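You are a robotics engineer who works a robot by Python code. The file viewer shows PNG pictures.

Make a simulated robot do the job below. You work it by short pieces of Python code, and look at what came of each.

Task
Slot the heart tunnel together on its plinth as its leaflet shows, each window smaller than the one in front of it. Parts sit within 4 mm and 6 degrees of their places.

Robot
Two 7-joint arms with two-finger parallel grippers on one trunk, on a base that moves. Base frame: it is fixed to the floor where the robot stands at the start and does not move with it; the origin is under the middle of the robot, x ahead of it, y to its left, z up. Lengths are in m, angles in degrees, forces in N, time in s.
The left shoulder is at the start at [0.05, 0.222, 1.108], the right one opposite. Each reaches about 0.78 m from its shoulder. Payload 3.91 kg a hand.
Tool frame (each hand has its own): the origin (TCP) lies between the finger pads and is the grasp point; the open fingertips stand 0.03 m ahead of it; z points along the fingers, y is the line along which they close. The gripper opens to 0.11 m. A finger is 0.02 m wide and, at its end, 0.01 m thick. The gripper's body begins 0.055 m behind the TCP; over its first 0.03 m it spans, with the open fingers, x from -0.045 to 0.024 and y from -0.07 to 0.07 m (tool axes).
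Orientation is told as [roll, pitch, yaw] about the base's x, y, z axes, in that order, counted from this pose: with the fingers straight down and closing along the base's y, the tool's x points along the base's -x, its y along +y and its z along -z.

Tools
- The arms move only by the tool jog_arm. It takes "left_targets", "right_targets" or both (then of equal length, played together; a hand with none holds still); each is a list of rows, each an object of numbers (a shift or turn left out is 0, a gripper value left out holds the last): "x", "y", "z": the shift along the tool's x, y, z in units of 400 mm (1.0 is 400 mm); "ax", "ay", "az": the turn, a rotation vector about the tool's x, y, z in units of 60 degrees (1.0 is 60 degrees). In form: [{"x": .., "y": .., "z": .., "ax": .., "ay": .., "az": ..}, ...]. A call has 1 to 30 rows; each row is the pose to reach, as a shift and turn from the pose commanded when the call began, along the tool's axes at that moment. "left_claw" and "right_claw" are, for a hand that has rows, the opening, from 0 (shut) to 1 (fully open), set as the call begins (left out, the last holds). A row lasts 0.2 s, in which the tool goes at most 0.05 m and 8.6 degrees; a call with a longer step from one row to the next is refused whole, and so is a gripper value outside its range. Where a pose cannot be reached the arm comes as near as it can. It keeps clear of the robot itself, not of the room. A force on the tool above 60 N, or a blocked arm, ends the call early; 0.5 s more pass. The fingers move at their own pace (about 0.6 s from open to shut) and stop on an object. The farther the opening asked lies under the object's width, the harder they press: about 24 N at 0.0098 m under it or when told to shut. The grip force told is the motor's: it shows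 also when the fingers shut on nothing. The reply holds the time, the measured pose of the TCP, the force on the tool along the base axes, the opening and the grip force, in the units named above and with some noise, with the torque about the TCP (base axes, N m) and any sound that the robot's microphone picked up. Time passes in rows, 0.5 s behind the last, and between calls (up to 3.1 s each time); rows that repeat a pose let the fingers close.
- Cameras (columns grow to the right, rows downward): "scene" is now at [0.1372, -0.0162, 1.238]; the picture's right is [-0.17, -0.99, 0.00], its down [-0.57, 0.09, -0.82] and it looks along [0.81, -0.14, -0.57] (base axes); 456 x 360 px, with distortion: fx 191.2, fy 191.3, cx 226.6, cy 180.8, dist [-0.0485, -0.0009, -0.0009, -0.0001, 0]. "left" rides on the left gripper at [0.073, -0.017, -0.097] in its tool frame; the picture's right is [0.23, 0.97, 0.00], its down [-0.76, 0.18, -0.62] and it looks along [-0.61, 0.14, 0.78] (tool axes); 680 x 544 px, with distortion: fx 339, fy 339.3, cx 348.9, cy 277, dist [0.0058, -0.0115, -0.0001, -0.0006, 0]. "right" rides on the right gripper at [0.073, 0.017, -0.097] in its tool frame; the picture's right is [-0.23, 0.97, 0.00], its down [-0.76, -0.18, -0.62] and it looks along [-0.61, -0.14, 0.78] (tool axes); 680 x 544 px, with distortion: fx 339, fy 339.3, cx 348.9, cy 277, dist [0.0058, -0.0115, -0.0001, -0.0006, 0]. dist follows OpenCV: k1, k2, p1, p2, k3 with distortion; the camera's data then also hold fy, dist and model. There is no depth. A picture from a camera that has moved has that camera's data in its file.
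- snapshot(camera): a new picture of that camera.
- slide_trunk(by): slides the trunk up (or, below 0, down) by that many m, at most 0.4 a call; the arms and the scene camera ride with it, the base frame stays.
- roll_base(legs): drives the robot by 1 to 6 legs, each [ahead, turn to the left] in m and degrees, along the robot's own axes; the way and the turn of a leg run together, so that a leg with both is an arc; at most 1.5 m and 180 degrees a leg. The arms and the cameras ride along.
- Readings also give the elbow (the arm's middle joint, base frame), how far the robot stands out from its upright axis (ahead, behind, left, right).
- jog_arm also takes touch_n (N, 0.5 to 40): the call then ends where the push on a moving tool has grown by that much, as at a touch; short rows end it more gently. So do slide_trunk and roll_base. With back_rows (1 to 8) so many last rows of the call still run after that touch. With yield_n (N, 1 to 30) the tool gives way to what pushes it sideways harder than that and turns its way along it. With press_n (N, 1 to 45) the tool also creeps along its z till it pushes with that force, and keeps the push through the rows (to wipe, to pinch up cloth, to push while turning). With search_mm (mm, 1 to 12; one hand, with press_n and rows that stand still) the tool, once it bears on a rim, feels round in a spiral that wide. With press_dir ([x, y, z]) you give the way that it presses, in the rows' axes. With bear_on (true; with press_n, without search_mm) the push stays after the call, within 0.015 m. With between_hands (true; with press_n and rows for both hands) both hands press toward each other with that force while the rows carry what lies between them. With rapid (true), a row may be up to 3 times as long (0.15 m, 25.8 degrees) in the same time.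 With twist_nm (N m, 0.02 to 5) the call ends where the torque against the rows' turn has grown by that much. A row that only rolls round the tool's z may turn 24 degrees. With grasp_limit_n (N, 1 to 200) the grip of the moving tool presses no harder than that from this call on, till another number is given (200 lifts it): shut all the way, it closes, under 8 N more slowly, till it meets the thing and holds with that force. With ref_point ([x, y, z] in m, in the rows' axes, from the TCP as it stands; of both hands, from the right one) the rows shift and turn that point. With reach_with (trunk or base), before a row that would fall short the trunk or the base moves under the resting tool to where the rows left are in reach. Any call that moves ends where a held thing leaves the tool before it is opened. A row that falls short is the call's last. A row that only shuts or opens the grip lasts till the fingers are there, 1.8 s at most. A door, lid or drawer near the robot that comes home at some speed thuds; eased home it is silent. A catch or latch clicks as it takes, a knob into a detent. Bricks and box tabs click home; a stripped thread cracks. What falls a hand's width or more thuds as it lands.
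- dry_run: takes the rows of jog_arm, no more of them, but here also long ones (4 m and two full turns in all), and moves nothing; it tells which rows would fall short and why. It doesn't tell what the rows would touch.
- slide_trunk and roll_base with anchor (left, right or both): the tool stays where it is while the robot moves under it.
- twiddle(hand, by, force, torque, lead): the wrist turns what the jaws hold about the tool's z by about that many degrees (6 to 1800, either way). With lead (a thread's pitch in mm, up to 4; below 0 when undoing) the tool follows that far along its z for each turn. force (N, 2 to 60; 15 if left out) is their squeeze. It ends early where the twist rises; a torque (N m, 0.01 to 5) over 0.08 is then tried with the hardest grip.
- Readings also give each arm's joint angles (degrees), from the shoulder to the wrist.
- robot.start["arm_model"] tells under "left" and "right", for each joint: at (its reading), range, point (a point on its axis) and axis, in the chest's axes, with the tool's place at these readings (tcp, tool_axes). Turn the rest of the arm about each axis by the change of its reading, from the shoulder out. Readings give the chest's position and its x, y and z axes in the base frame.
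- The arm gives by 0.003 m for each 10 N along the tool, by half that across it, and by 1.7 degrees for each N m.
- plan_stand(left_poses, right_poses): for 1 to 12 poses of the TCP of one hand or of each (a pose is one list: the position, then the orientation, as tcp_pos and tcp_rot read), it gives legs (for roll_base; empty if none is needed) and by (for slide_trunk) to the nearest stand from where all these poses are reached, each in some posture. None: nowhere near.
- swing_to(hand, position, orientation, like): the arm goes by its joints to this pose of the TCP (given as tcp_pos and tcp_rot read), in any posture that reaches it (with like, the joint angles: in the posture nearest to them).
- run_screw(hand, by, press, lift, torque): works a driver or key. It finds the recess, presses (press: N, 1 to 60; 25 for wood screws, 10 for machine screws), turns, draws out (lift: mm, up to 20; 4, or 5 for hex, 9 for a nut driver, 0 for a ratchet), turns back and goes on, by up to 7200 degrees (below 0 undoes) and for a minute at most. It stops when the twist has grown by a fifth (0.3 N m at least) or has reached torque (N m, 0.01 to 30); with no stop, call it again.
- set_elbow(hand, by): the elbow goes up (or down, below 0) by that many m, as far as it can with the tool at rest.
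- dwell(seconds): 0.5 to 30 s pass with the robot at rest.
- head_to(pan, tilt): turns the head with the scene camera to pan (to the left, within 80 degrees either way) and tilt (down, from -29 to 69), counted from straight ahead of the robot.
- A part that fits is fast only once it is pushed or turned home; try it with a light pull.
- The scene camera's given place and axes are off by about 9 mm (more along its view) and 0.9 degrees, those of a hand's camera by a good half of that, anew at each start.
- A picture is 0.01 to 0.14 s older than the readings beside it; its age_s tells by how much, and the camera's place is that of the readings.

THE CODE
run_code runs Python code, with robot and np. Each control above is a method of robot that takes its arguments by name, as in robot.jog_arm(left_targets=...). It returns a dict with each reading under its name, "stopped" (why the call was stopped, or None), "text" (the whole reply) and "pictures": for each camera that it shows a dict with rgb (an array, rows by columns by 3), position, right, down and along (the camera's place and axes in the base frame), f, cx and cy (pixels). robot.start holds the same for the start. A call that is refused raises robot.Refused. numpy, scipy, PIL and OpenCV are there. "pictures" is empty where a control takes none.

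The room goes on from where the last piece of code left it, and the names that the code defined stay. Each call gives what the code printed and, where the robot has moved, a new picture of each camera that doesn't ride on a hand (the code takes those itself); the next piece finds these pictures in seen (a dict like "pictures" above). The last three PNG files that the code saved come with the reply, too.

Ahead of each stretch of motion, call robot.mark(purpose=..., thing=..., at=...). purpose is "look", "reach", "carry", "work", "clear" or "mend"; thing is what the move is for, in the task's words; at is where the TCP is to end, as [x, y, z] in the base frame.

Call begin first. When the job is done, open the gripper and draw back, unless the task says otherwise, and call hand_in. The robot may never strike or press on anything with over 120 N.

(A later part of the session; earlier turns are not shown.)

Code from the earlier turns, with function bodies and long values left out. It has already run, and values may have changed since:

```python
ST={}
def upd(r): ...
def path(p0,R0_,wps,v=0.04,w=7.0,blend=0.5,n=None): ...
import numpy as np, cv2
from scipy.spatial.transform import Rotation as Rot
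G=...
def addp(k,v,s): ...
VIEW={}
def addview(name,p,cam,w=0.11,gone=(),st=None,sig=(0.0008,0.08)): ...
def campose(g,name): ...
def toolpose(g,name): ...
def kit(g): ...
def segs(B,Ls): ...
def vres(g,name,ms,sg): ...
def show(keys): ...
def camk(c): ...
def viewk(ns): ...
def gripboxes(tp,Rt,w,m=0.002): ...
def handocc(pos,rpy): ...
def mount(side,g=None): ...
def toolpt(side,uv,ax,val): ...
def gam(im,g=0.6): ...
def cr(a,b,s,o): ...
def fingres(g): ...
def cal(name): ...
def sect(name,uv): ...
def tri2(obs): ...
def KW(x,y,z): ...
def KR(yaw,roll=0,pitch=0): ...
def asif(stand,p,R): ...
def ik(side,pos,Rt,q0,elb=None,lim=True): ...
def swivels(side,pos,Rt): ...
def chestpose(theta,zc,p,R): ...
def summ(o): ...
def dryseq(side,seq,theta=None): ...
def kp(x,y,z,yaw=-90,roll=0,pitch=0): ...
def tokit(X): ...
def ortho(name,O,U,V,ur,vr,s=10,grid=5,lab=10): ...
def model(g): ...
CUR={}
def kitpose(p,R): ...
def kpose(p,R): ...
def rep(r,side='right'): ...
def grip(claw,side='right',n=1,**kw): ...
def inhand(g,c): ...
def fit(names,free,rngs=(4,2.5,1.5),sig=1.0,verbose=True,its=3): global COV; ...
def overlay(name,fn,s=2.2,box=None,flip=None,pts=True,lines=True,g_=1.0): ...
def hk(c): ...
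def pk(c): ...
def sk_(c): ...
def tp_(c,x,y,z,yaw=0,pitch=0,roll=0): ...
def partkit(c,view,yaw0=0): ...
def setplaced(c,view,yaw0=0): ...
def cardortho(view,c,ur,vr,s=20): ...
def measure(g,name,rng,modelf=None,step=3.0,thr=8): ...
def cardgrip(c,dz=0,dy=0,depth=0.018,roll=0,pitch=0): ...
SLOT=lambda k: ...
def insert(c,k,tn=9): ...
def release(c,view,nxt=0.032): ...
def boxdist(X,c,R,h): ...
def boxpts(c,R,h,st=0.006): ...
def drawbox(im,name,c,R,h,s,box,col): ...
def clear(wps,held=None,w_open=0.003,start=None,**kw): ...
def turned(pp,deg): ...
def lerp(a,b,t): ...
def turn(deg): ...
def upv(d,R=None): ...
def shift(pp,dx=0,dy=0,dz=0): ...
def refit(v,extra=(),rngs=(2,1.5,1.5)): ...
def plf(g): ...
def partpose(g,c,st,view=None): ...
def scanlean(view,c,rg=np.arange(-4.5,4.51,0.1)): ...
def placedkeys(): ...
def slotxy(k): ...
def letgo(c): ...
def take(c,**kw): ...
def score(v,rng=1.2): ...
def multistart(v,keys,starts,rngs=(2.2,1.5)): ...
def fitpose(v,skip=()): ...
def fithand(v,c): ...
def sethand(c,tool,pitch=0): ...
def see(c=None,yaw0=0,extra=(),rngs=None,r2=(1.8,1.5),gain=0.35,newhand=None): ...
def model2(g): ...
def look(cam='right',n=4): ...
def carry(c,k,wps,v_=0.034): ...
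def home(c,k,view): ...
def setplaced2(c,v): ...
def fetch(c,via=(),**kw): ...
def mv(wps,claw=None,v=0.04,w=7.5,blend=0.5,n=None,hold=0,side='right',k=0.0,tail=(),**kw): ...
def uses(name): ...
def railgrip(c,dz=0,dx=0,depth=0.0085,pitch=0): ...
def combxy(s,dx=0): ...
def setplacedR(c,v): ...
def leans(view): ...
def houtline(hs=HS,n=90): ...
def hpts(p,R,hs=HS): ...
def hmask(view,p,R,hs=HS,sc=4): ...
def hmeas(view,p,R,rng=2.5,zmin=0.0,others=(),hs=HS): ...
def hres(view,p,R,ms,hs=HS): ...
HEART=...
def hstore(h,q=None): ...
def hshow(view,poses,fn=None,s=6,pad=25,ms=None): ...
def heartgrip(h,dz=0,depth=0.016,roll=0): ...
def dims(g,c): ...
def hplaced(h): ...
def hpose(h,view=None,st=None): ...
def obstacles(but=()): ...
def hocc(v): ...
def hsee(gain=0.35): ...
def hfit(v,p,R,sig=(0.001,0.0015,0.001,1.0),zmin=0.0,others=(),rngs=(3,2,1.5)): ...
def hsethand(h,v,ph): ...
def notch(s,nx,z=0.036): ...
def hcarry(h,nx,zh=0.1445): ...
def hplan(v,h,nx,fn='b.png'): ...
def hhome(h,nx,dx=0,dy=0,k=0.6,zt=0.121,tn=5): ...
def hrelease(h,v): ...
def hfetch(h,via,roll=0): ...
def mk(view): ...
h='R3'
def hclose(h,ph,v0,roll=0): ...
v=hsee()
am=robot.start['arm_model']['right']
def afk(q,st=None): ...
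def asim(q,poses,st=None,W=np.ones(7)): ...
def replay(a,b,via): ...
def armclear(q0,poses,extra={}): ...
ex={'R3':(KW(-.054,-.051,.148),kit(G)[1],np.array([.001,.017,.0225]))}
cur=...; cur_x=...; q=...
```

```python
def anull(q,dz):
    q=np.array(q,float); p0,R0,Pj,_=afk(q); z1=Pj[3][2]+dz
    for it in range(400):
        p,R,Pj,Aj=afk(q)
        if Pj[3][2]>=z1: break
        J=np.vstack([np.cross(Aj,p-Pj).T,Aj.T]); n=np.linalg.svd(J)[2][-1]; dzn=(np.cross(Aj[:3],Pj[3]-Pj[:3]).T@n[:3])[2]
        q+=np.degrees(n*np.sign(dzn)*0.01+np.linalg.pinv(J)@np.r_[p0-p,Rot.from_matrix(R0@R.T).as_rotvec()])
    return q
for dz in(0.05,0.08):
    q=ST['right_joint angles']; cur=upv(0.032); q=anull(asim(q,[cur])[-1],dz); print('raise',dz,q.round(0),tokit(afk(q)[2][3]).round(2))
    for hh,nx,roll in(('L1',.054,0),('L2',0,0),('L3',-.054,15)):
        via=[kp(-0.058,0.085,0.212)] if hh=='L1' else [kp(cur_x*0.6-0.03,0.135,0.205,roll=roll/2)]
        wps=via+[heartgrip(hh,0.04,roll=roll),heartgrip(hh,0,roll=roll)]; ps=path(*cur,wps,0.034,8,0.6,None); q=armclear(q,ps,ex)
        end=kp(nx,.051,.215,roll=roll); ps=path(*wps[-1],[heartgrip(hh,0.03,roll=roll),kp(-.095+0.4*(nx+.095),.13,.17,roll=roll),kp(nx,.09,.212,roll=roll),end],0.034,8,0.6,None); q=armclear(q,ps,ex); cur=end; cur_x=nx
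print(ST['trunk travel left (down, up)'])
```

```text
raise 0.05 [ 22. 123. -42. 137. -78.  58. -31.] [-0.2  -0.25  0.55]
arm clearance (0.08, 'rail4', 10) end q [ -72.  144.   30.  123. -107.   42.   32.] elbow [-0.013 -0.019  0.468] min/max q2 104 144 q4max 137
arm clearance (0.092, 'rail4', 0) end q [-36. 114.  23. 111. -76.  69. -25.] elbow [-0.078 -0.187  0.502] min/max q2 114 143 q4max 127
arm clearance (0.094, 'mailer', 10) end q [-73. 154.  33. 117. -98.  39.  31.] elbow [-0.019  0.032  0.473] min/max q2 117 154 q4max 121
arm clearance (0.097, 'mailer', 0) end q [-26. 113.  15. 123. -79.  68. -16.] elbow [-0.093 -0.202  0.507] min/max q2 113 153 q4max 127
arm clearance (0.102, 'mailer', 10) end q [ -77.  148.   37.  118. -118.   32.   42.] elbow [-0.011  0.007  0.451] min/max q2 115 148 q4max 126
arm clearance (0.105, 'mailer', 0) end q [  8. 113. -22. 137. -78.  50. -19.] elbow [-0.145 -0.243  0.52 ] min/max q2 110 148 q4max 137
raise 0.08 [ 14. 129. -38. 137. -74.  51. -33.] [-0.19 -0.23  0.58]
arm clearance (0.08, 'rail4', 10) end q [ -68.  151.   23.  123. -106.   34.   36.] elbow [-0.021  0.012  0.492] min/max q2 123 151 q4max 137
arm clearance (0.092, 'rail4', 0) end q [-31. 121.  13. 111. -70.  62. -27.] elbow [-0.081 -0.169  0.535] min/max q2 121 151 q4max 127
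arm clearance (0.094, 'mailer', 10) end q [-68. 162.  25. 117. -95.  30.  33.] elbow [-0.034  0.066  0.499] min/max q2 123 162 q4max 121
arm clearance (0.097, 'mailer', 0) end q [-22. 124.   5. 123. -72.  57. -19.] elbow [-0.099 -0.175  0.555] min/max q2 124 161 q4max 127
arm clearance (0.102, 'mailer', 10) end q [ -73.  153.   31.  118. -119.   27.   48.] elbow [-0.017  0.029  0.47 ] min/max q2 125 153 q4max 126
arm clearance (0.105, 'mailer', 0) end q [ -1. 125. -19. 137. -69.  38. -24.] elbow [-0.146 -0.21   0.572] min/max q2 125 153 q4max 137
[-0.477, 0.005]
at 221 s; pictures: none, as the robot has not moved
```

```python
for dzh in(0.12,):
  for dz in(0.03,0.05,0.07):
    q=ST['right_joint angles']; cur=upv(0.032); q=asim(q,[cur])[-1]
    wps=[kp(-0.058,0.075,0.214),heartgrip('L1',dzh)]; q=armclear(q,path(*cur,wps,0.034,8,0.6,None),ex); cur=wps[-1]
    q=anull(q,dz); print('raise',dzh,dz,q.round(0),tokit(afk(q)[2][3]).round(2))
    for hh,nx,roll in(('L1',.054,0),('L2',0,0),('L3',-.054,15)):
        via=[] if hh=='L1' else [kp(cur_x*0.6-0.03,0.135,0.205,roll=roll/2)]
        wps=via+[heartgrip(hh,0.04,roll=roll),heartgrip(hh,0,roll=roll)]; ps=path(*cur,wps,0.034,8,0.6,None); q=armclear(q,ps,ex)
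        end=kp(nx,.051,.215,roll=roll); ps=path(*wps[-1],[heartgrip(hh,0.03,roll=roll),kp(-.095+0.4*(nx+.095),.13,.17,roll=roll),kp(nx,.09,.212,roll=roll),end],0.034,8,0.6,None); q=armclear(q,ps,ex); cur=end; cur_x=nx
```

```text
arm clearance (0.058, 'R3', 7) end q [  45.   53.  -49.  133. -108.  109.   12.] elbow [-0.056 -0.123  0.282] min/max q2 53 111 q4max 137
raise 0.12 0.03 [  54.   57.  -59.  133. -104.  102.   14.] [-0.05 -0.13  0.31]
arm clearance (0.032, 'R3', 5) end q [  42.   55.  -69.  123. -123.   87.    9.] elbow [-0.067 -0.137  0.274] min/max q2 55 57 q4max 132
arm clearance (0.04, 'R3', 0) end q [ 57.  75. -53. 111. -96.  97. -23.] elbow [-0.076 -0.204  0.369] min/max q2 56 75 q4max 127
arm clearance (0.021, 'R3', 10) end q [  45.   46.  -71.  117. -123.   91.   11.] elbow [-0.058 -0.09   0.257] min/max q2 46 73 q4max 121
arm clearance (0.027, 'R3', 0) end q [ 55.  80. -53. 123. -93.  95. -14.] elbow [-0.09  -0.222  0.38 ] min/max q2 46 80 q4max 127
arm clearance (0.015, 'R3', 10) end q [  42.   47.  -68.  118. -127.   76.    9.] elbow [-0.066 -0.1    0.251] min/max q2 47 78 q4max 126
arm clearance (0.021, 'R3', 0) end q [ 48.  98. -53. 137. -86.  68. -16.] elbow [-0.147 -0.269  0.436] min/max q2 47 98 q4max 137
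arm clearance (0.058, 'R3', 7) end q [  45.   53.  -49.  133. -108.  109.   12.] elbow [-0.056 -0.123  0.282] min/max q2 53 111 q4max 137
raise 0.12 0.05 [  61.   58.  -67.  133. -102.   98.   15.] [-0.04 -0.13  0.33]
arm clearance (0.041, 'R3', 5) end q [  48.   56.  -77.  123. -121.   84.   11.] elbow [-0.057 -0.133  0.29 ] min/max q2 56 58 q4max 132
arm clearance (0.05, 'R3', 0) end q [ 65.  77. -62. 111. -94.  95. -23.] elbow [-0.075 -0.206  0.38 ] min/max q2 57 77 q4max 127
arm clearance (0.034, 'R3', 10) end q [  51.   47.  -78.  117. -121.   87.   13.] elbow [-0.048 -0.087  0.275] min/max q2 47 75 q4max 121
arm clearance (0.042, 'R3', 0) end q [ 63.  81. -62. 123. -92.  94. -14.] elbow [-0.09  -0.223  0.388] min/max q2 47 81 q4max 127
arm clearance (0.028, 'R3', 10) end q [  48.   48.  -76.  118. -126.   72.   12.] elbow [-0.054 -0.098  0.269] min/max q2 48 79 q4max 126
arm clearance (0.035, 'R3', 0) end q [ 57.  98. -62. 137. -86.  70. -16.] elbow [-0.147 -0.27   0.428] min/max q2 49 98 q4max 137
arm clearance (0.058, 'R3', 7) end q [  45.   53.  -49.  133. -108.  109.   12.] elbow [-0.056 -0.123  0.282] min/max q2 53 111 q4max 137
raise 0.12 0.07 [  69.   60.  -75.  133. -101.   94.   16.] [-0.04 -0.13  0.35]
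arm clearance (0.05, 'R3', 5) end q [  55.   57.  -85.  123. -120.   80.   13.] elbow [-0.048 -0.129  0.307] min/max q2 57 60 q4max 132
arm clearance (0.06, 'R3', 0) end q [ 73.  77. -71. 111. -93.  93. -23.] elbow [-0.075 -0.207  0.39 ] min/max q2 57 77 q4max 127
arm clearance (0.05, 'R3', 10) end q [  58.   47.  -85.  117. -118.   83.   15.] elbow [-0.037 -0.083  0.294] min/max q2 47 76 q4max 121
arm clearance (0.057, 'R3', 0) end q [ 72.  82. -71. 123. -92.  92. -14.] elbow [-0.089 -0.223  0.395] min/max q2 48 82 q4max 127
arm clearance (0.041, 'R3', 10) end q [  55.   49.  -84.  118. -124.   68.   15.] elbow [-0.043 -0.093  0.288] min/max q2 49 80 q4max 126
arm clearance (0.05, 'R3', 0) end q [ 67.  97. -71. 137. -87.  71. -16.] elbow [-0.147 -0.271  0.421] min/max q2 49 97 q4max 137
at 221 s; pictures: none, as the robot has not moved
```

```python
hrelease('R3',v)
va=hsee(); p2,ms=hfit(va,*hpose('R3'),sig=(0.001,0.001,0.001,2),zmin=0.0); print(tokit(p2[0])*1000)
h='L1'; wps=[kp(-0.058,0.075,0.214),heartgrip(h,0.125)]
clear(wps,w_open=0.02,v=0.036,w=8,blend=0.6)
robot.mark(purpose="reach",thing="heart peg",at=heartgrip(h)[0].tolist())
r=mv(wps,claw=0.18,v=0.036,w=8,blend=0.6)
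r=upd(robot.set_elbow(hand='right',by=0.08)); rep(r)
v=hsee(); overlay(v,'a.png')
wps=[heartgrip(h,0.04),heartgrip(h)]; q=armclear(ST['right_joint angles'],path(*CUR['right'],wps,0.034,8,0.6,None))
```

```text
t 221.8 stop None kit [-54.83 -51.23 184.08] [  0.3   -0.3  -89.91] F [ 0.5 -0.9 -0.8] T [ 0.04 -0.    0.  ] w 0.0079 g 0.0 q [36.5, 112.9, -56.0, 136.6, -89.5, 64.7, -25.8] elb [-0.19 -0.28  0.5 ] chest 1.2351
t 222.6 stop None kit [-54.79 -50.43 215.68] [  0.3   -0.3  -89.91] F [ 0.7 -0.4  0. ] T [-0.02  0.04  0.01] w 0.0079 g 0.0 q [39.1, 115.8, -51.5, 137.1, -83.0, 69.0, -28.1] elb [-0.2  -0.28  0.51] chest 1.2351
r94 401 1816 tool (array([-54.28, -50.39, 216.24]), array([  0.29,  -0.31, -89.85])) first [-54.29 -50.81 216.65] off cmd [-0.93 -0.26  0.03] [ 0.16 -0.15 -0.02] viewfix [0.0002 0.0004 0.0006]
rail3.px=0.20(0.13)  rail4.px=0.20(1.20)
tops {'green': 0.3, 'pink': 0.11, 'purple': 0.73, 'orange': 0.2, 'blue': 0.27, 'yellow': 0.29, 'white': 0.14, 'red': 0.15, 'teal': 0.24}
heart fit 40 pts 0.11 shift [ 0.3  -0.   -0.5   0.67] sd [0.14 0.49 0.95 0.94]
[-53.7928 -50.3591 125.0555]
8 rows; near: {'fing-R3': (17.3, 1)}
t 224.7 stop None kit [-96.46 150.98 183.38] [ -0.3   -0.3  -90.01] F [ 0.6 -0.5  1.2] T [-0.01 -0.01  0.02] w 0.02 g 0.1 q [53.5, 55.7, -57.7, 132.9, -104.2, 104.2, 14.3] elb [-0.05 -0.12  0.31] chest 1.235
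t 226.1 stop None kit [-96.48 150.48 182.88] [ -0.1    0.3  -89.91] F [-0.3 -1.  -0.4] T [-0.06  0.01 -0.03] w 0.02 g 0.1 q [80.6, 60.5, -88.8, 132.6, -97.9, 88.1, 16.8] elb [-0.03 -0.13  0.38] chest 1.2388
r95 383 864 tool (array([-95.58, 148.86, 182.62]), array([ -0.08,   0.14, -89.97])) first [-95.43 148.99 182.77] off cmd [-0.7  -0.96 -1.18] [-0.08  0.14  0.03] viewfix [-0.0008 -0.0001  0.0015]
arm clearance (0.067, 'R3', 5) end q [  66.   56.  -99.  123. -117.   74.   16.] elbow [-0.034 -0.119  0.336] min/max q2 56 60 q4max 132
at 226 s; pictures: scene, a.png
```

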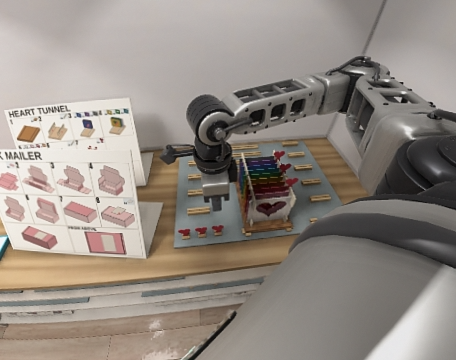

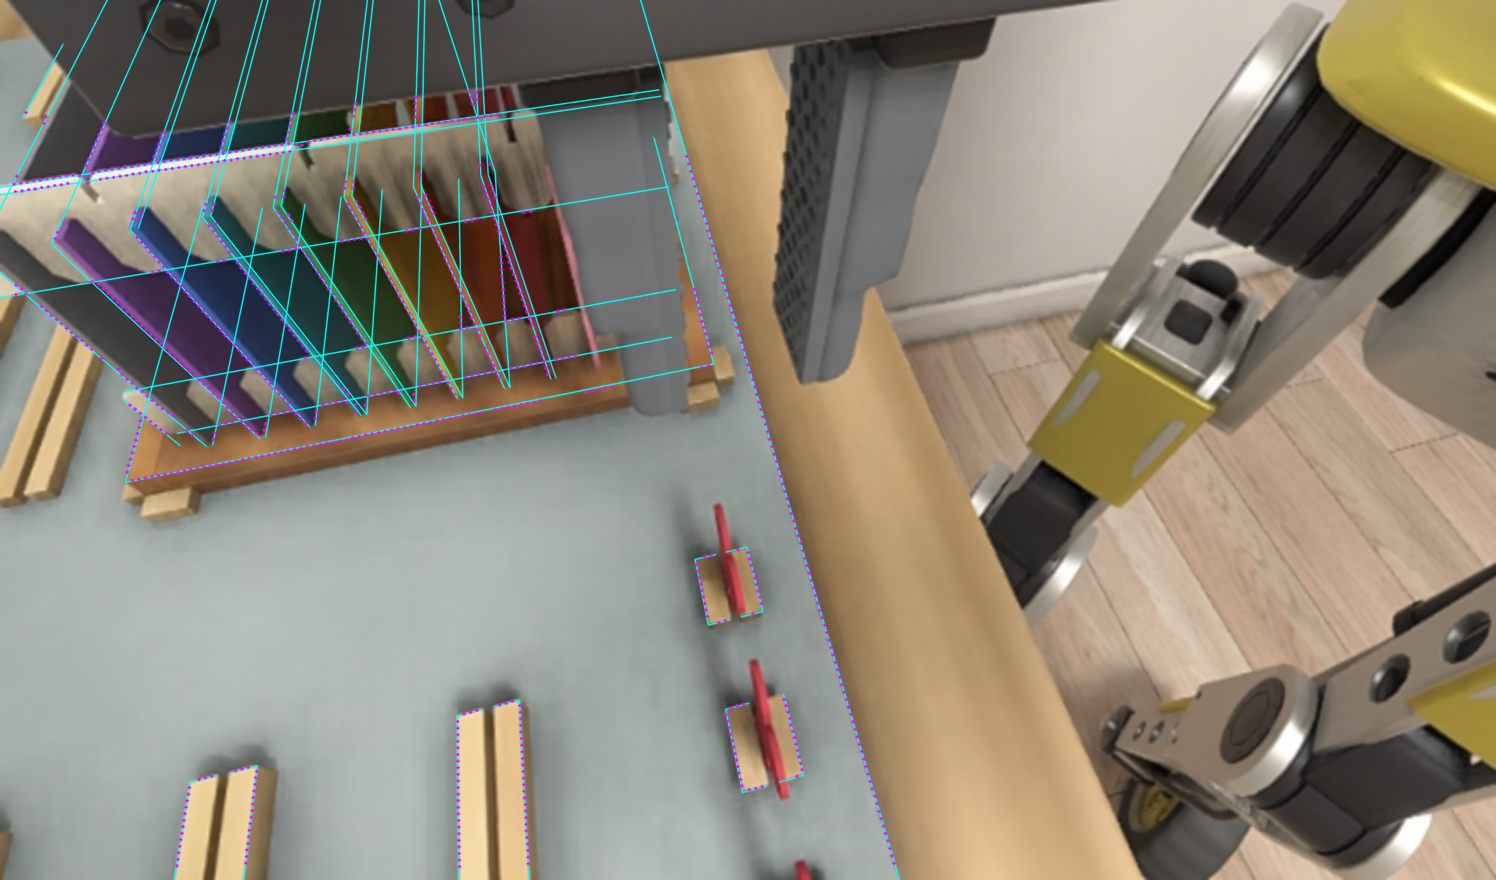

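```python
for k in('L1','L2','L3'): HEART[k][0]=-0.0952
v,ph=hfetch(h,[])
```

```text
6 rows; near: {'fing-L1': (8.7, 5), 'fing-L2': (21.8, 5)}
t 227.7 stop None kit [-96.58 150.39  58.48] [ -0.1    0.3  -89.91] F [-0.4  0.4 -1.2] T [0.   0.01 0.01] w 0.02 g 0.0 q [67.3, 56.0, -99.2, 123.4, -116.6, 74.5, 16.6] elb [-0.03 -0.12  0.34] chest 1.2354
r96 321 426 tool (array([-95.97, 150.6 ,  59.51]), array([  0.  ,   0.02, -89.94])) first [-95.91 150.65  59.55] off cmd [-1.07  0.79  0.71] [0.   0.02 0.06] viewfix [-0.0012  0.0001  0.0004]
heart fit 59 pts 0.11 shift [-0.13 -0.21 -0.02  0.  ] sd [0.08 0.28 0.4  0.28]
at 228 s; pictures: scene, b.png
```

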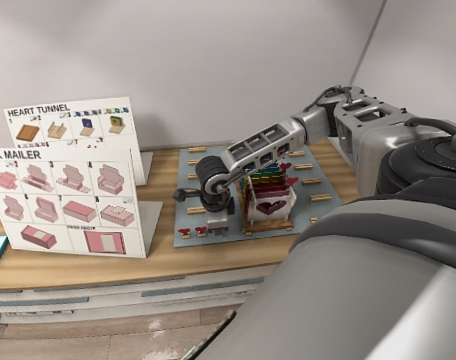

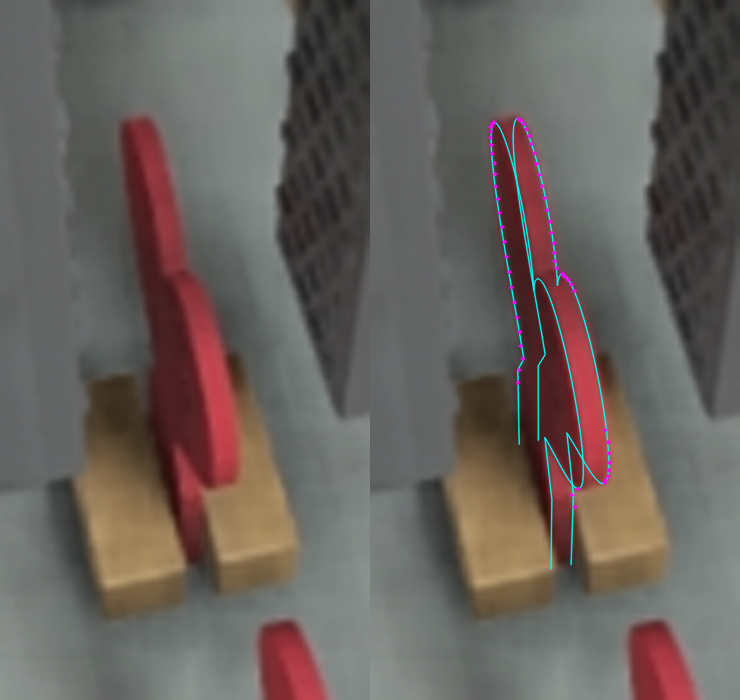

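```python
addp('rail4.px',0.0,0.0008); addp('rail3.px',0.0002,0.0008)
v=hclose(h,ph,v); addp(h+'.hy',-0.0005,0.0003)
wps=hcarry(h,0.054); q=armclear(ST['right_joint angles'],path(*CUR['right'],wps,0.03,8,0.45,None))
r=mv(wps,v=0.03,blend=0.45,hold=1)
v=hsee(); p2,ms=hfit(v,*hpose(h,v),sig=(0.0003,0.0007,0.0004,0.5)); _=hshow(v,[p2],'a.png',s=6,ms=[ms],pad=30); im0=hplan(v,h,0.054,'c.png'); overlay(v,'b.png')
```

```text
L1 in hand [-1.    0.66 59.52] [-0.   -0.02 -0.06]
t 228.7 stop None kit [-95.29 150.13  58.98] [ -0.1    0.2  -89.91] F [ 0.1  0.1 -0.4] T [-0.04 -0.02  0.  ] w 0.0011 g 23.4 q [67.4, 56.1, -99.2, 123.3, -116.6, 74.5, 16.4] elb [-0.03 -0.12  0.34] chest 1.2354
r97 106 420 tool (array([-95.11, 150.51,  59.61]), array([ -0.07,   0.02, -89.97])) first [-95.02 150.53  59.67] off cmd [-0.57  0.27  0.43] [-0.07  0.01 -0.  ] viewfix [-0.0013 -0.0012  0.0003]
heart fit 11 pts 0.06 shift [ 0.03 -0.08 -0.01  0.01] sd [0.12 0.25 0.38 0.2 ]
L1 in hand [-0.92 -0.26 59.63] [ 0.01 -0.    0.  ]
11 rows; near: {'part-rail4': (3.9, 10), 'part-L2': (13.2, 0), 'part-blue': (16.0, 10), 'part-purple': (16.5, 10), 'fing-L2': (19.3, 0), 'part-green': (22.9, 7), 'part-teal': (22.9, 8)}
arm clearance (0.076, 'R3', 0) end q [ 85.  77. -87. 110. -92.  88. -23.] elbow [-0.074 -0.206  0.402] min/max q2 57 77 q4max 127
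t 231.3 stop None kit [ 54.79  51.89 204.78] [ -0.1    0.1  -90.01] F [ 0.3 -0.6  0.1] T [-0.02  0.01  0.  ] w 0.0011 g 24.0 q [82.4, 77.5, -84.2, 110.4, -92.0, 89.1, -22.6] elb [-0.07 -0.2   0.4 ] chest 1.2354
r98 383 1289 tool (array([ 54.97,  52.03, 204.09]), array([ -0.01,   0.12, -89.83])) first [ 54.85  51.86 204.27] off cmd [ 0.44 -0.23 -0.04] [0.   0.12 0.02] viewfix [-0.0005  0.0004  0.0001]
rail3.px=0.23(0.21)  rail4.px=-0.02(0.15)
tops {'green': 0.14, 'pink': -0.44, 'orange': 0.05, 'blue': 0.37, 'yellow': -0.11, 'white': 0.04, 'red': -0.59, 'teal': 0.23}
heart fit 11 pts 0.25 shift [ 0.14  0.92 -0.09 -0.42] sd [0.16 0.28 0.41 0.68]
heart bottom from notch [ 0.34 -0.23  3.9 ] z 144.46 angles [0.   0.12 0.17]
at 231 s; pictures: scene, a.png, c.png, b.png
```

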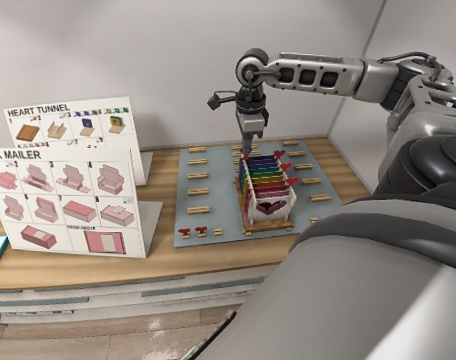

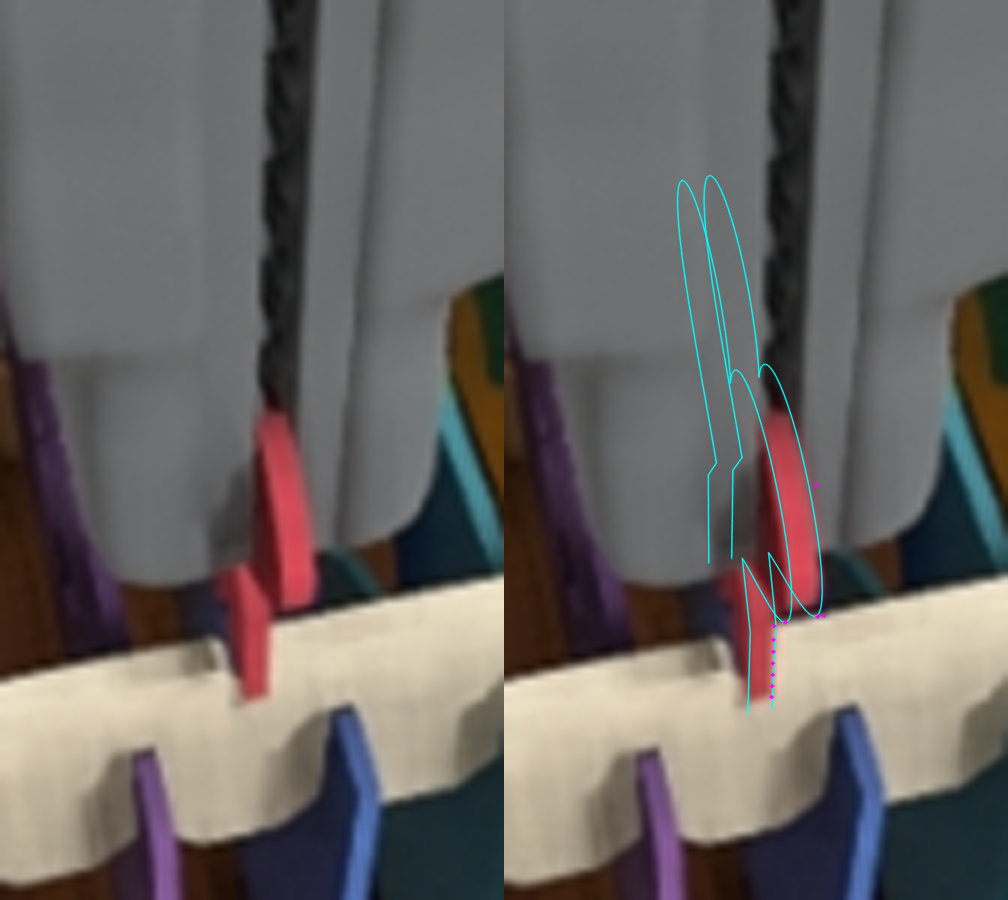

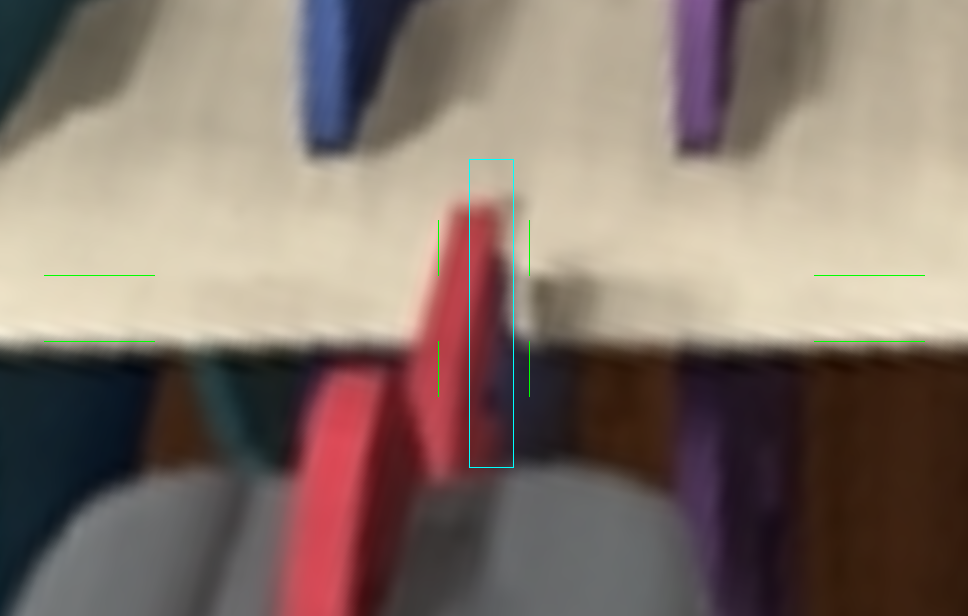

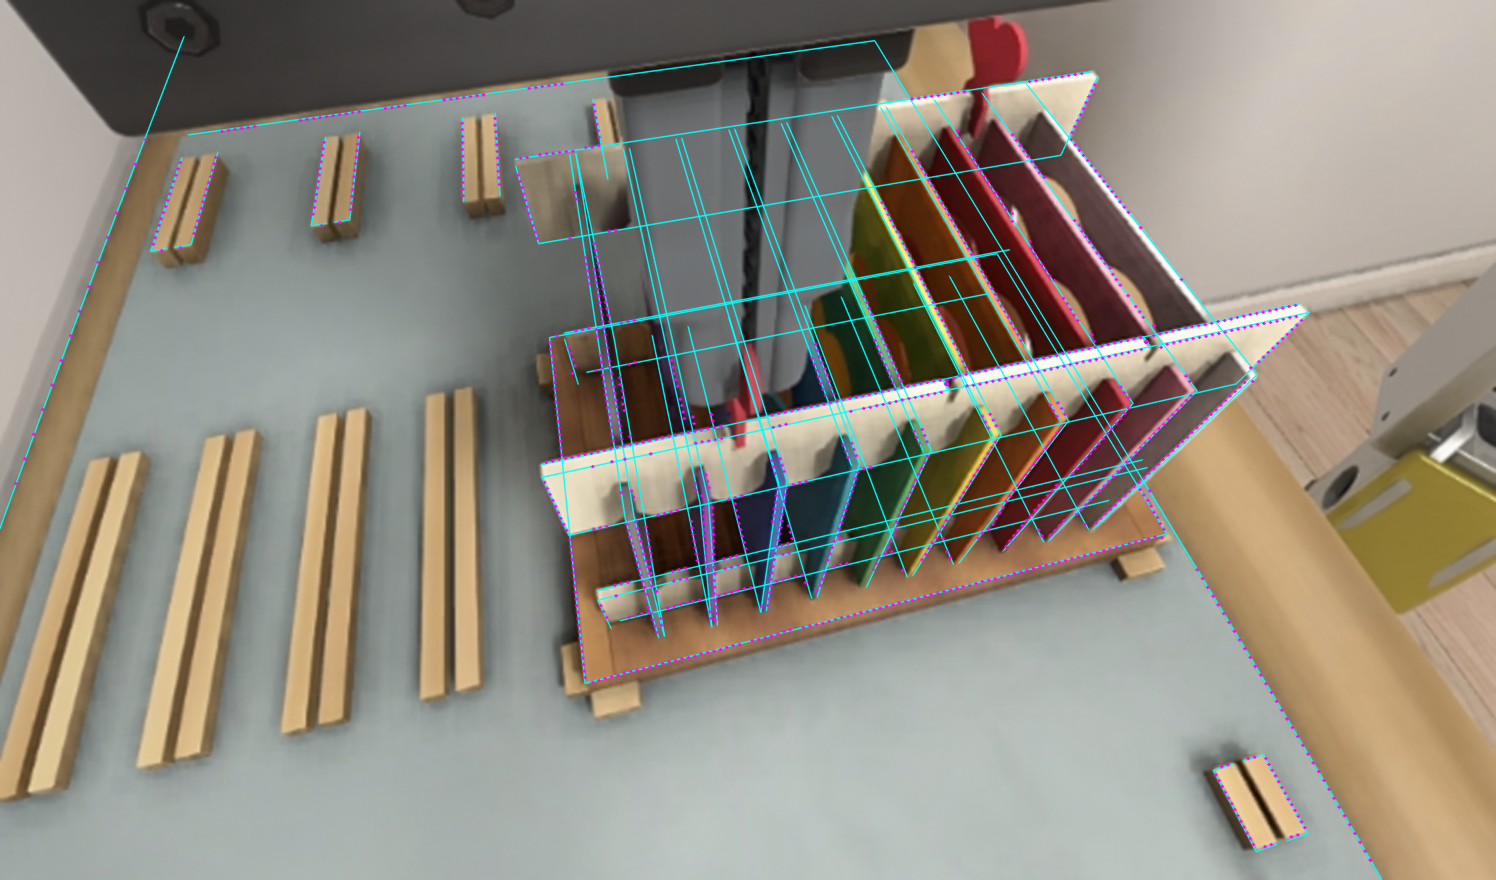

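```python
r=hhome(h,0.054,dx=0.00025,dy=0.0001)
v=hsee(); im1=hplan(v,h,0.054,None); _=hshow(v,[hpose(h,v)],'a.png',s=5,pad=30)
```

```text
t 233.3 stop stopped in row 8 (right hand): the force on the tool changed by as much as was asked; the commanded pose now lies on the row's line, as far along as the tool got kit [ 54.41  52.5  186.38] [ -0.2    0.1  -90.01] F [-0.2 -0.7 -0.1] T [-0.02 -0.01  0.02] w 0.0011 g 24.6 q [80.1, 77.1, -85.2, 110.1, -93.7, 86.3, -22.5] elb [-0.07 -0.2   0.4 ] chest 1.2354
    ["stopped in row 8 (right hand): the force on the tool changed by as much as was asked; the commanded pose now lies on the row's line, as far along as the tool got"]
r99 298 1367 tool (array([ 54.51,  52.6 , 185.75]), array([  0.03,  -0.05, -89.9 ])) first [ 54.91  52.86 185.52] off cmd [-0.09  0.15 -0.59] [ 0.05  0.   -0.05] viewfix [-0.0015 -0.0013  0.001 ]
rail3.px=0.32(0.24)  rail4.px=0.23(0.13)
tops {'green': 0.14, 'pink': -0.43, 'orange': -0.03, 'yellow': -0.11, 'white': 0.18, 'red': -0.67, 'teal': 0.16}
heart bottom from notch [ -0.19   0.38 -14.44] z 126.12 angles [ 0.04 -0.05  0.1 ]
at 233 s; pictures: scene, a.png
```

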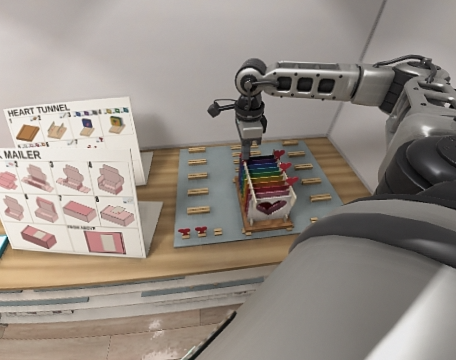

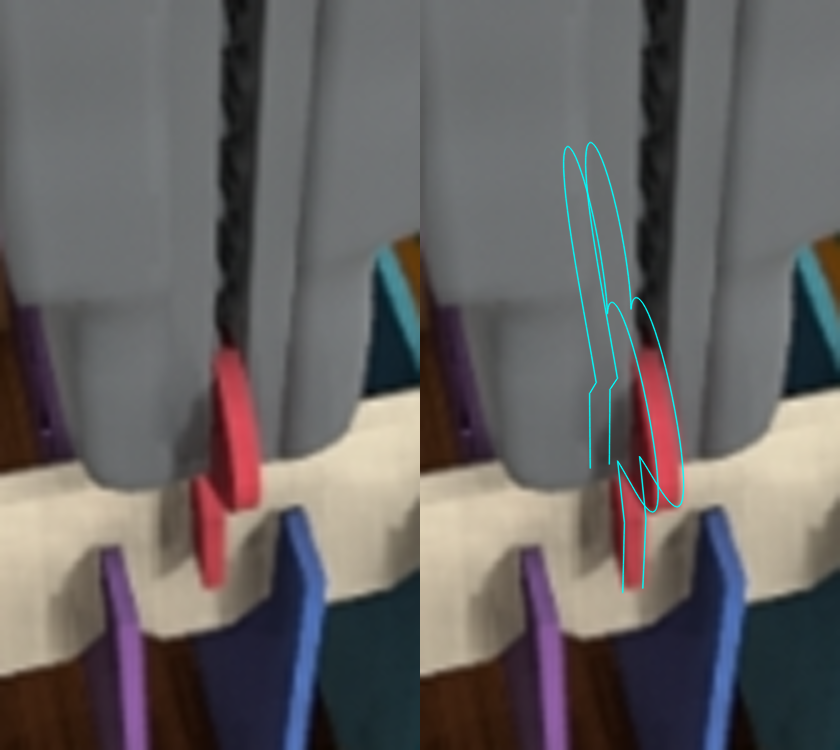

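```python
def armmin(q0,poses):
    qs=asim(q0,poses); O=obstacles(); d=[]
    for q in qs:
        Pj=afk(q)[2]; X=np.vstack([Pj[1]+(Pj[3]-Pj[1])*np.linspace(.3,1,10)[:,None],Pj[3]+(Pj[5]-Pj[3])*np.linspace(0,1,15)[:,None]])
        d.append(min(boxdist(X,*b).min() for b in O.values())-0.065)
    print('arm room',round(min(d),3),'end q',qs[-1].round(0)); return min(d)
hrelease('L1',v)
va=hsee(); p2,ms=hfit(va,*hpose('L1'),sig=(0.001,0.001,0.001,2),zmin=0.0); print(tokit(p2[0])*1000); _=hshow(va,[p2],'a.png',s=5,ms=[ms],pad=30)
h='L2'; via=[kp(0.01,0.135,0.208)]
assert armmin(ST['right_joint angles'],path(*CUR['right'],via+[heartgrip(h,0.04),heartgrip(h)],0.034,8,0.6,None))>0.035
v,ph=hfetch(h,via)
```

```text
t 233.9 stop None kit [ 54.25  53.31 185.28] [ -0.2    0.1  -90.01] F [-1.  -0.3 -0.4] T [-0.01 -0.01  0.  ] w 0.0078 g 0.0 q [80.1, 77.1, -85.2, 110.3, -93.7, 86.3, -22.3] elb [-0.07 -0.21  0.39] chest 1.2354
t 234.7 stop None kit [ 54.04  53.12 218.38] [ -0.1   -0.   -89.91] F [0.  0.  0.1] T [-0.02 -0.01 -0.03] w 0.0078 g 0.1 q [83.0, 77.3, -82.3, 110.7, -91.1, 91.4, -22.3] elb [-0.07 -0.21  0.4 ] chest 1.2354
r100 240 1157 tool (array([ 53.97,  53.39, 217.76]), array([  0.05,  -0.  , -89.88])) first [ 54.06  53.62 217.53] off cmd [-0.6   0.89 -0.38] [ 0.05  0.05 -0.01] viewfix [-0.0008 -0.0017  0.0003]
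rail3.px=0.30(0.21)  rail4.px=0.04(0.17)
tops {'green': -0.01, 'pink': -0.58, 'orange': -0.12, 'blue': 0.1, 'yellow': -0.22, 'white': 0.6, 'red': -0.69, 'teal': 0.24}
heart fit 23 pts 0.23 shift [-1.14 -2.2   0.44 -2.18] sd [0.19 0.76 1.12 1.73]
[ 52.9387  48.1807 126.5821]
arm room 0.068 end q [  66.   47.  -95.  117. -115.   78.   18.]
11 rows; near: {'fing-L2': (8.1, 9), 'fing-L1': (13.5, 1), 'fing-L3': (21.8, 10)}
t 237.3 stop None kit [-95.6  196.09  55.58] [ -0.2    0.1  -89.91] F [ 1.  -0.  -0.6] T [-0.03  0.    0.  ] w 0.0199 g 0.1 q [65.7, 47.3, -95.2, 117.0, -115.6, 77.7, 17.8] elb [-0.02 -0.07  0.32] chest 1.2325
r101 119 273 tool (array([-95.59, 195.9 ,  55.68]), array([ -0.02,   0.01, -89.86])) first [-95.59 195.9   55.68] off cmd [-0.69 -0.89 -3.12] [-0.02  0.01  0.14] viewfix [-0.0014 -0.0007  0.0012]
heart fit 41 pts 0.11 shift [-0.07 -0.23 -0.02  0.04] sd [0.08 0.28 0.39 0.29]
at 237 s; pictures: scene, a.png, b.png
```

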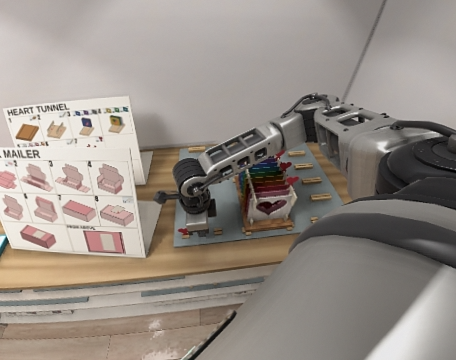

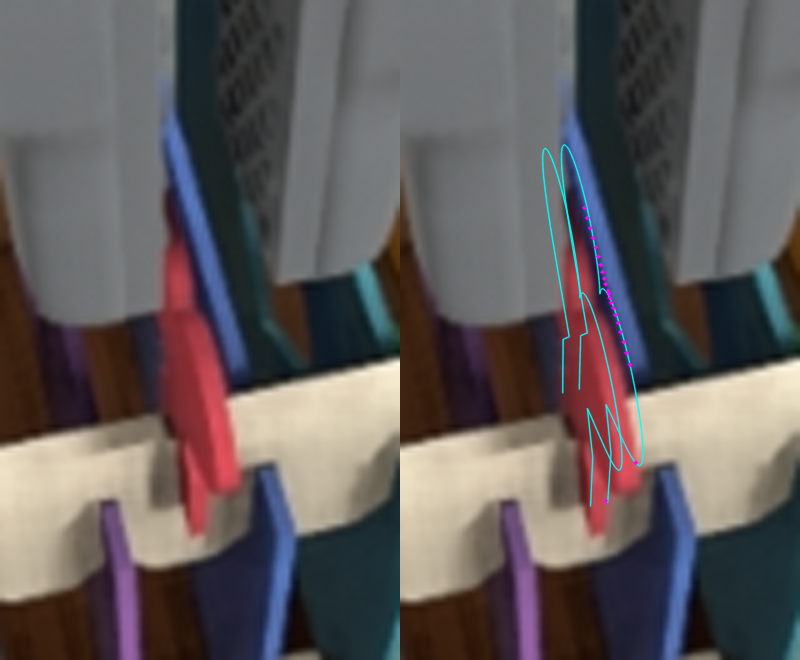

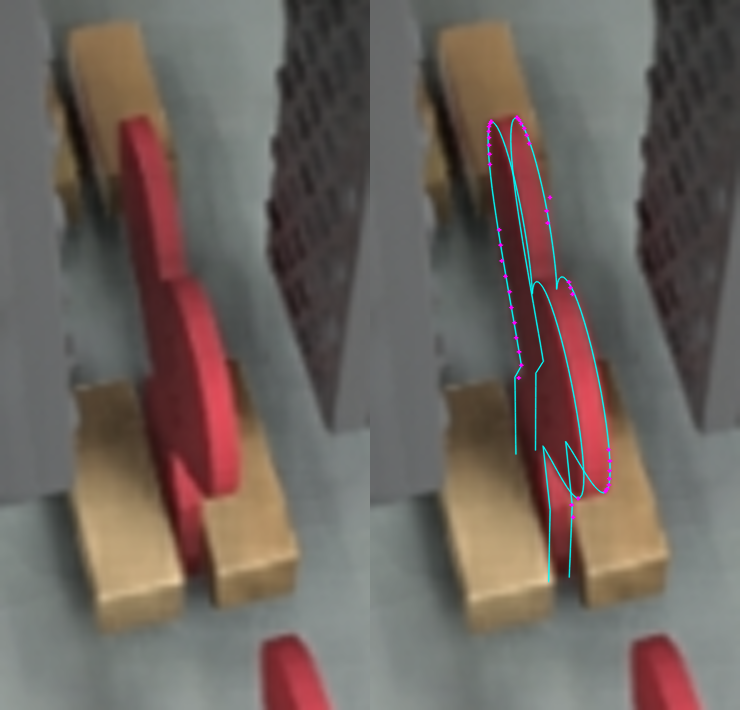

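```python
v=hclose(h,ph,v); addp(h+'.hy',-0.0006,0.0003)
wps=hcarry(h,0.0); assert armmin(ST['right_joint angles'],path(*CUR['right'],wps,0.03,8,0.45,None))>0.035
r=mv(wps,v=0.03,blend=0.45,hold=1)
v=hsee(); _=hshow(v,[hpose(h,v)],'a.png',s=6,pad=30); im0=hplan(v,h,0.0,'c.png')
```

```text
L2 in hand [ 0.69  0.34 55.69] [ 0.05 -0.01 -0.14]
t 237.9 stop None kit [-96.05 194.91  55.98] [ -0.2   -0.   -89.91] F [ 0.9  0.2 -0.4] T [ 0.01 -0.02  0.02] w 0.0009 g 24.2 q [65.8, 47.3, -95.1, 117.1, -115.5, 77.8, 17.8] elb [-0.02 -0.07  0.32] chest 1.2325
r102 258 258 tool (array([-95.42, 195.86,  56.39]), array([  0.08,  -0.06, -89.84])) first [-95.42 195.86  56.39] off cmd [-0.28 -0.61 -1.32] [ 0.08 -0.06  0.11] viewfix [0.0001 0.0004 0.0002]
heart fit 10 pts 0.13 shift [-0.01  0.05  0.01 -0.01] sd [0.12 0.25 0.38 0.2 ]
L2 in hand [ 0.68 -0.31 56.39] [ 0.04  0.   -0.  ]
11 rows; near: {'part-rail4': (3.7, 10), 'part-L3': (13.1, 0), 'part-green': (15.7, 10), 'part-yellow': (16.2, 10), 'fing-L3': (20.7, 0)}
arm room 0.073 end q [ 81.  82. -84. 123. -92.  89. -14.]
t 240.5 stop None kit [ -0.59  51.41 201.38] [ -0.1    0.1  -89.91] F [-0.   1.5 -0.3] T [0.01 0.01 0.02] w 0.0009 g 23.5 q [79.6, 81.8, -82.3, 123.2, -92.6, 88.7, -14.2] elb [-0.09 -0.22  0.4 ] chest 1.2361
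r103 322 1433 tool (array([  0.26,  50.86, 202.02]), array([  0.11,   0.02, -89.78])) first [  0.5   50.58 201.65] off cmd [-0.37  0.23  1.13] [0.15 0.02 0.07] viewfix [-0.002  -0.      0.0007]
rail3.px=0.31(0.19)  rail4.px=0.23(0.18)
tops {'pink': -0.16, 'orange': 0.14, 'blue': 0.2, 'white': 0.1, 'red': -0.14}
heart bottom from notch [-0.62  0.37  4.85] z 145.63 angles [0.15 0.02 0.22]
at 241 s; pictures: scene, b.png, a.png, c.png
```

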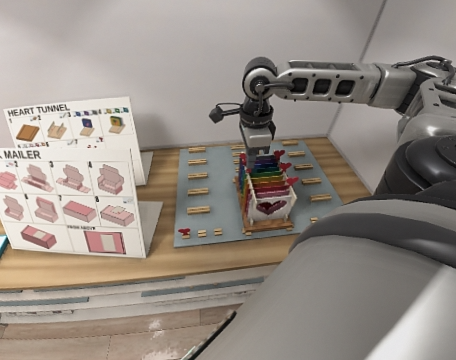

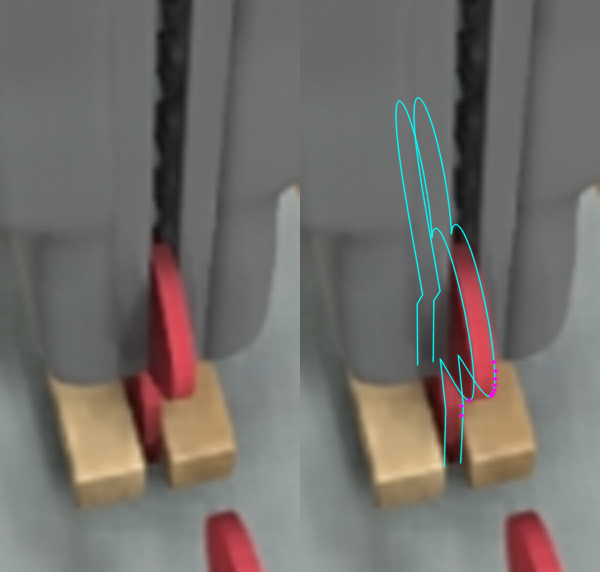

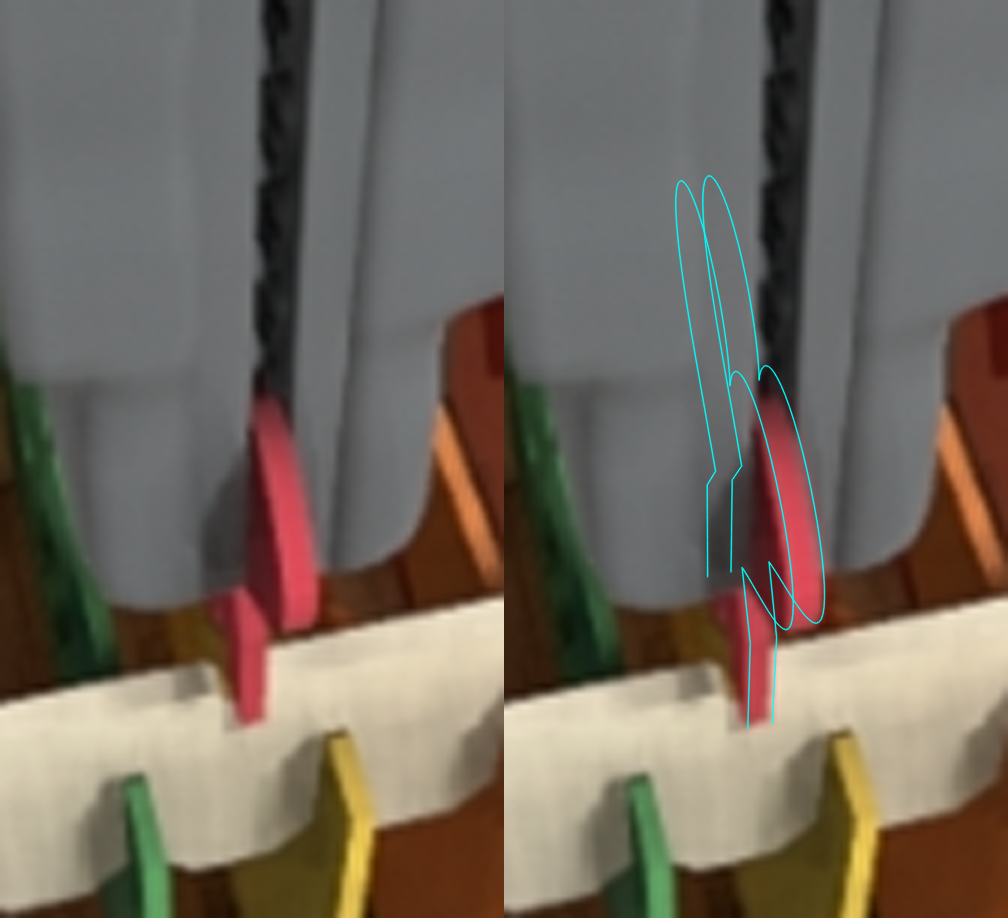

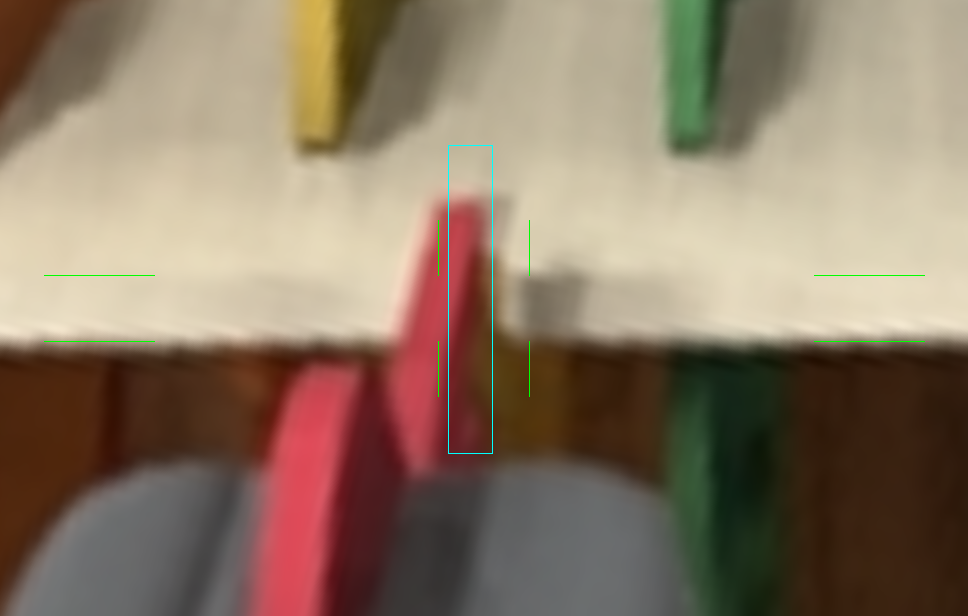

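```python
r=hhome(h,0.0,dx=-0.0005,dy=0.0002)
v=hsee(); im1=hplan(v,h,0.0,None); _=hshow(v,[hpose(h,v)],'a.png',s=5,pad=30)
```

```text
t 242.2 stop stopped in row 6 (right hand): the force on the tool changed by as much as was asked; the commanded pose now lies on the row's line, as far along as the tool got kit [  1.29  50.92 190.08] [ -0.2    0.1  -89.91] F [ 0.2 -0.1  0.6] T [-0.01  0.    0.02] w 0.0009 g 23.9 q [78.0, 81.5, -83.1, 122.7, -94.1, 86.9, -14.3] elb [-0.09 -0.23  0.4 ] chest 1.236
    ["stopped in row 6 (right hand): the force on the tool changed by as much as was asked; the commanded pose now lies on the row's line, as far along as the tool got"]
r104 204 1452 tool (array([  1.33,  50.71, 190.4 ]), array([  0.07,  -0.05, -89.83])) first [  1.38  50.8  190.1 ] off cmd [ 0.82 -0.03  0.73] [ 0.16 -0.04  0.04] viewfix [-0.0009 -0.0015  0.0009]
rail3.px=0.17(0.19)  rail4.px=0.20(0.15)
tops {'pink': -0.38, 'orange': 0.09, 'blue': 0.14, 'white': -0.01, 'red': -0.27}
heart bottom from notch [ 0.55  0.17 -6.77] z 134.01 angles [ 0.11 -0.05  0.17]
at 242 s; pictures: scene, a.png
```

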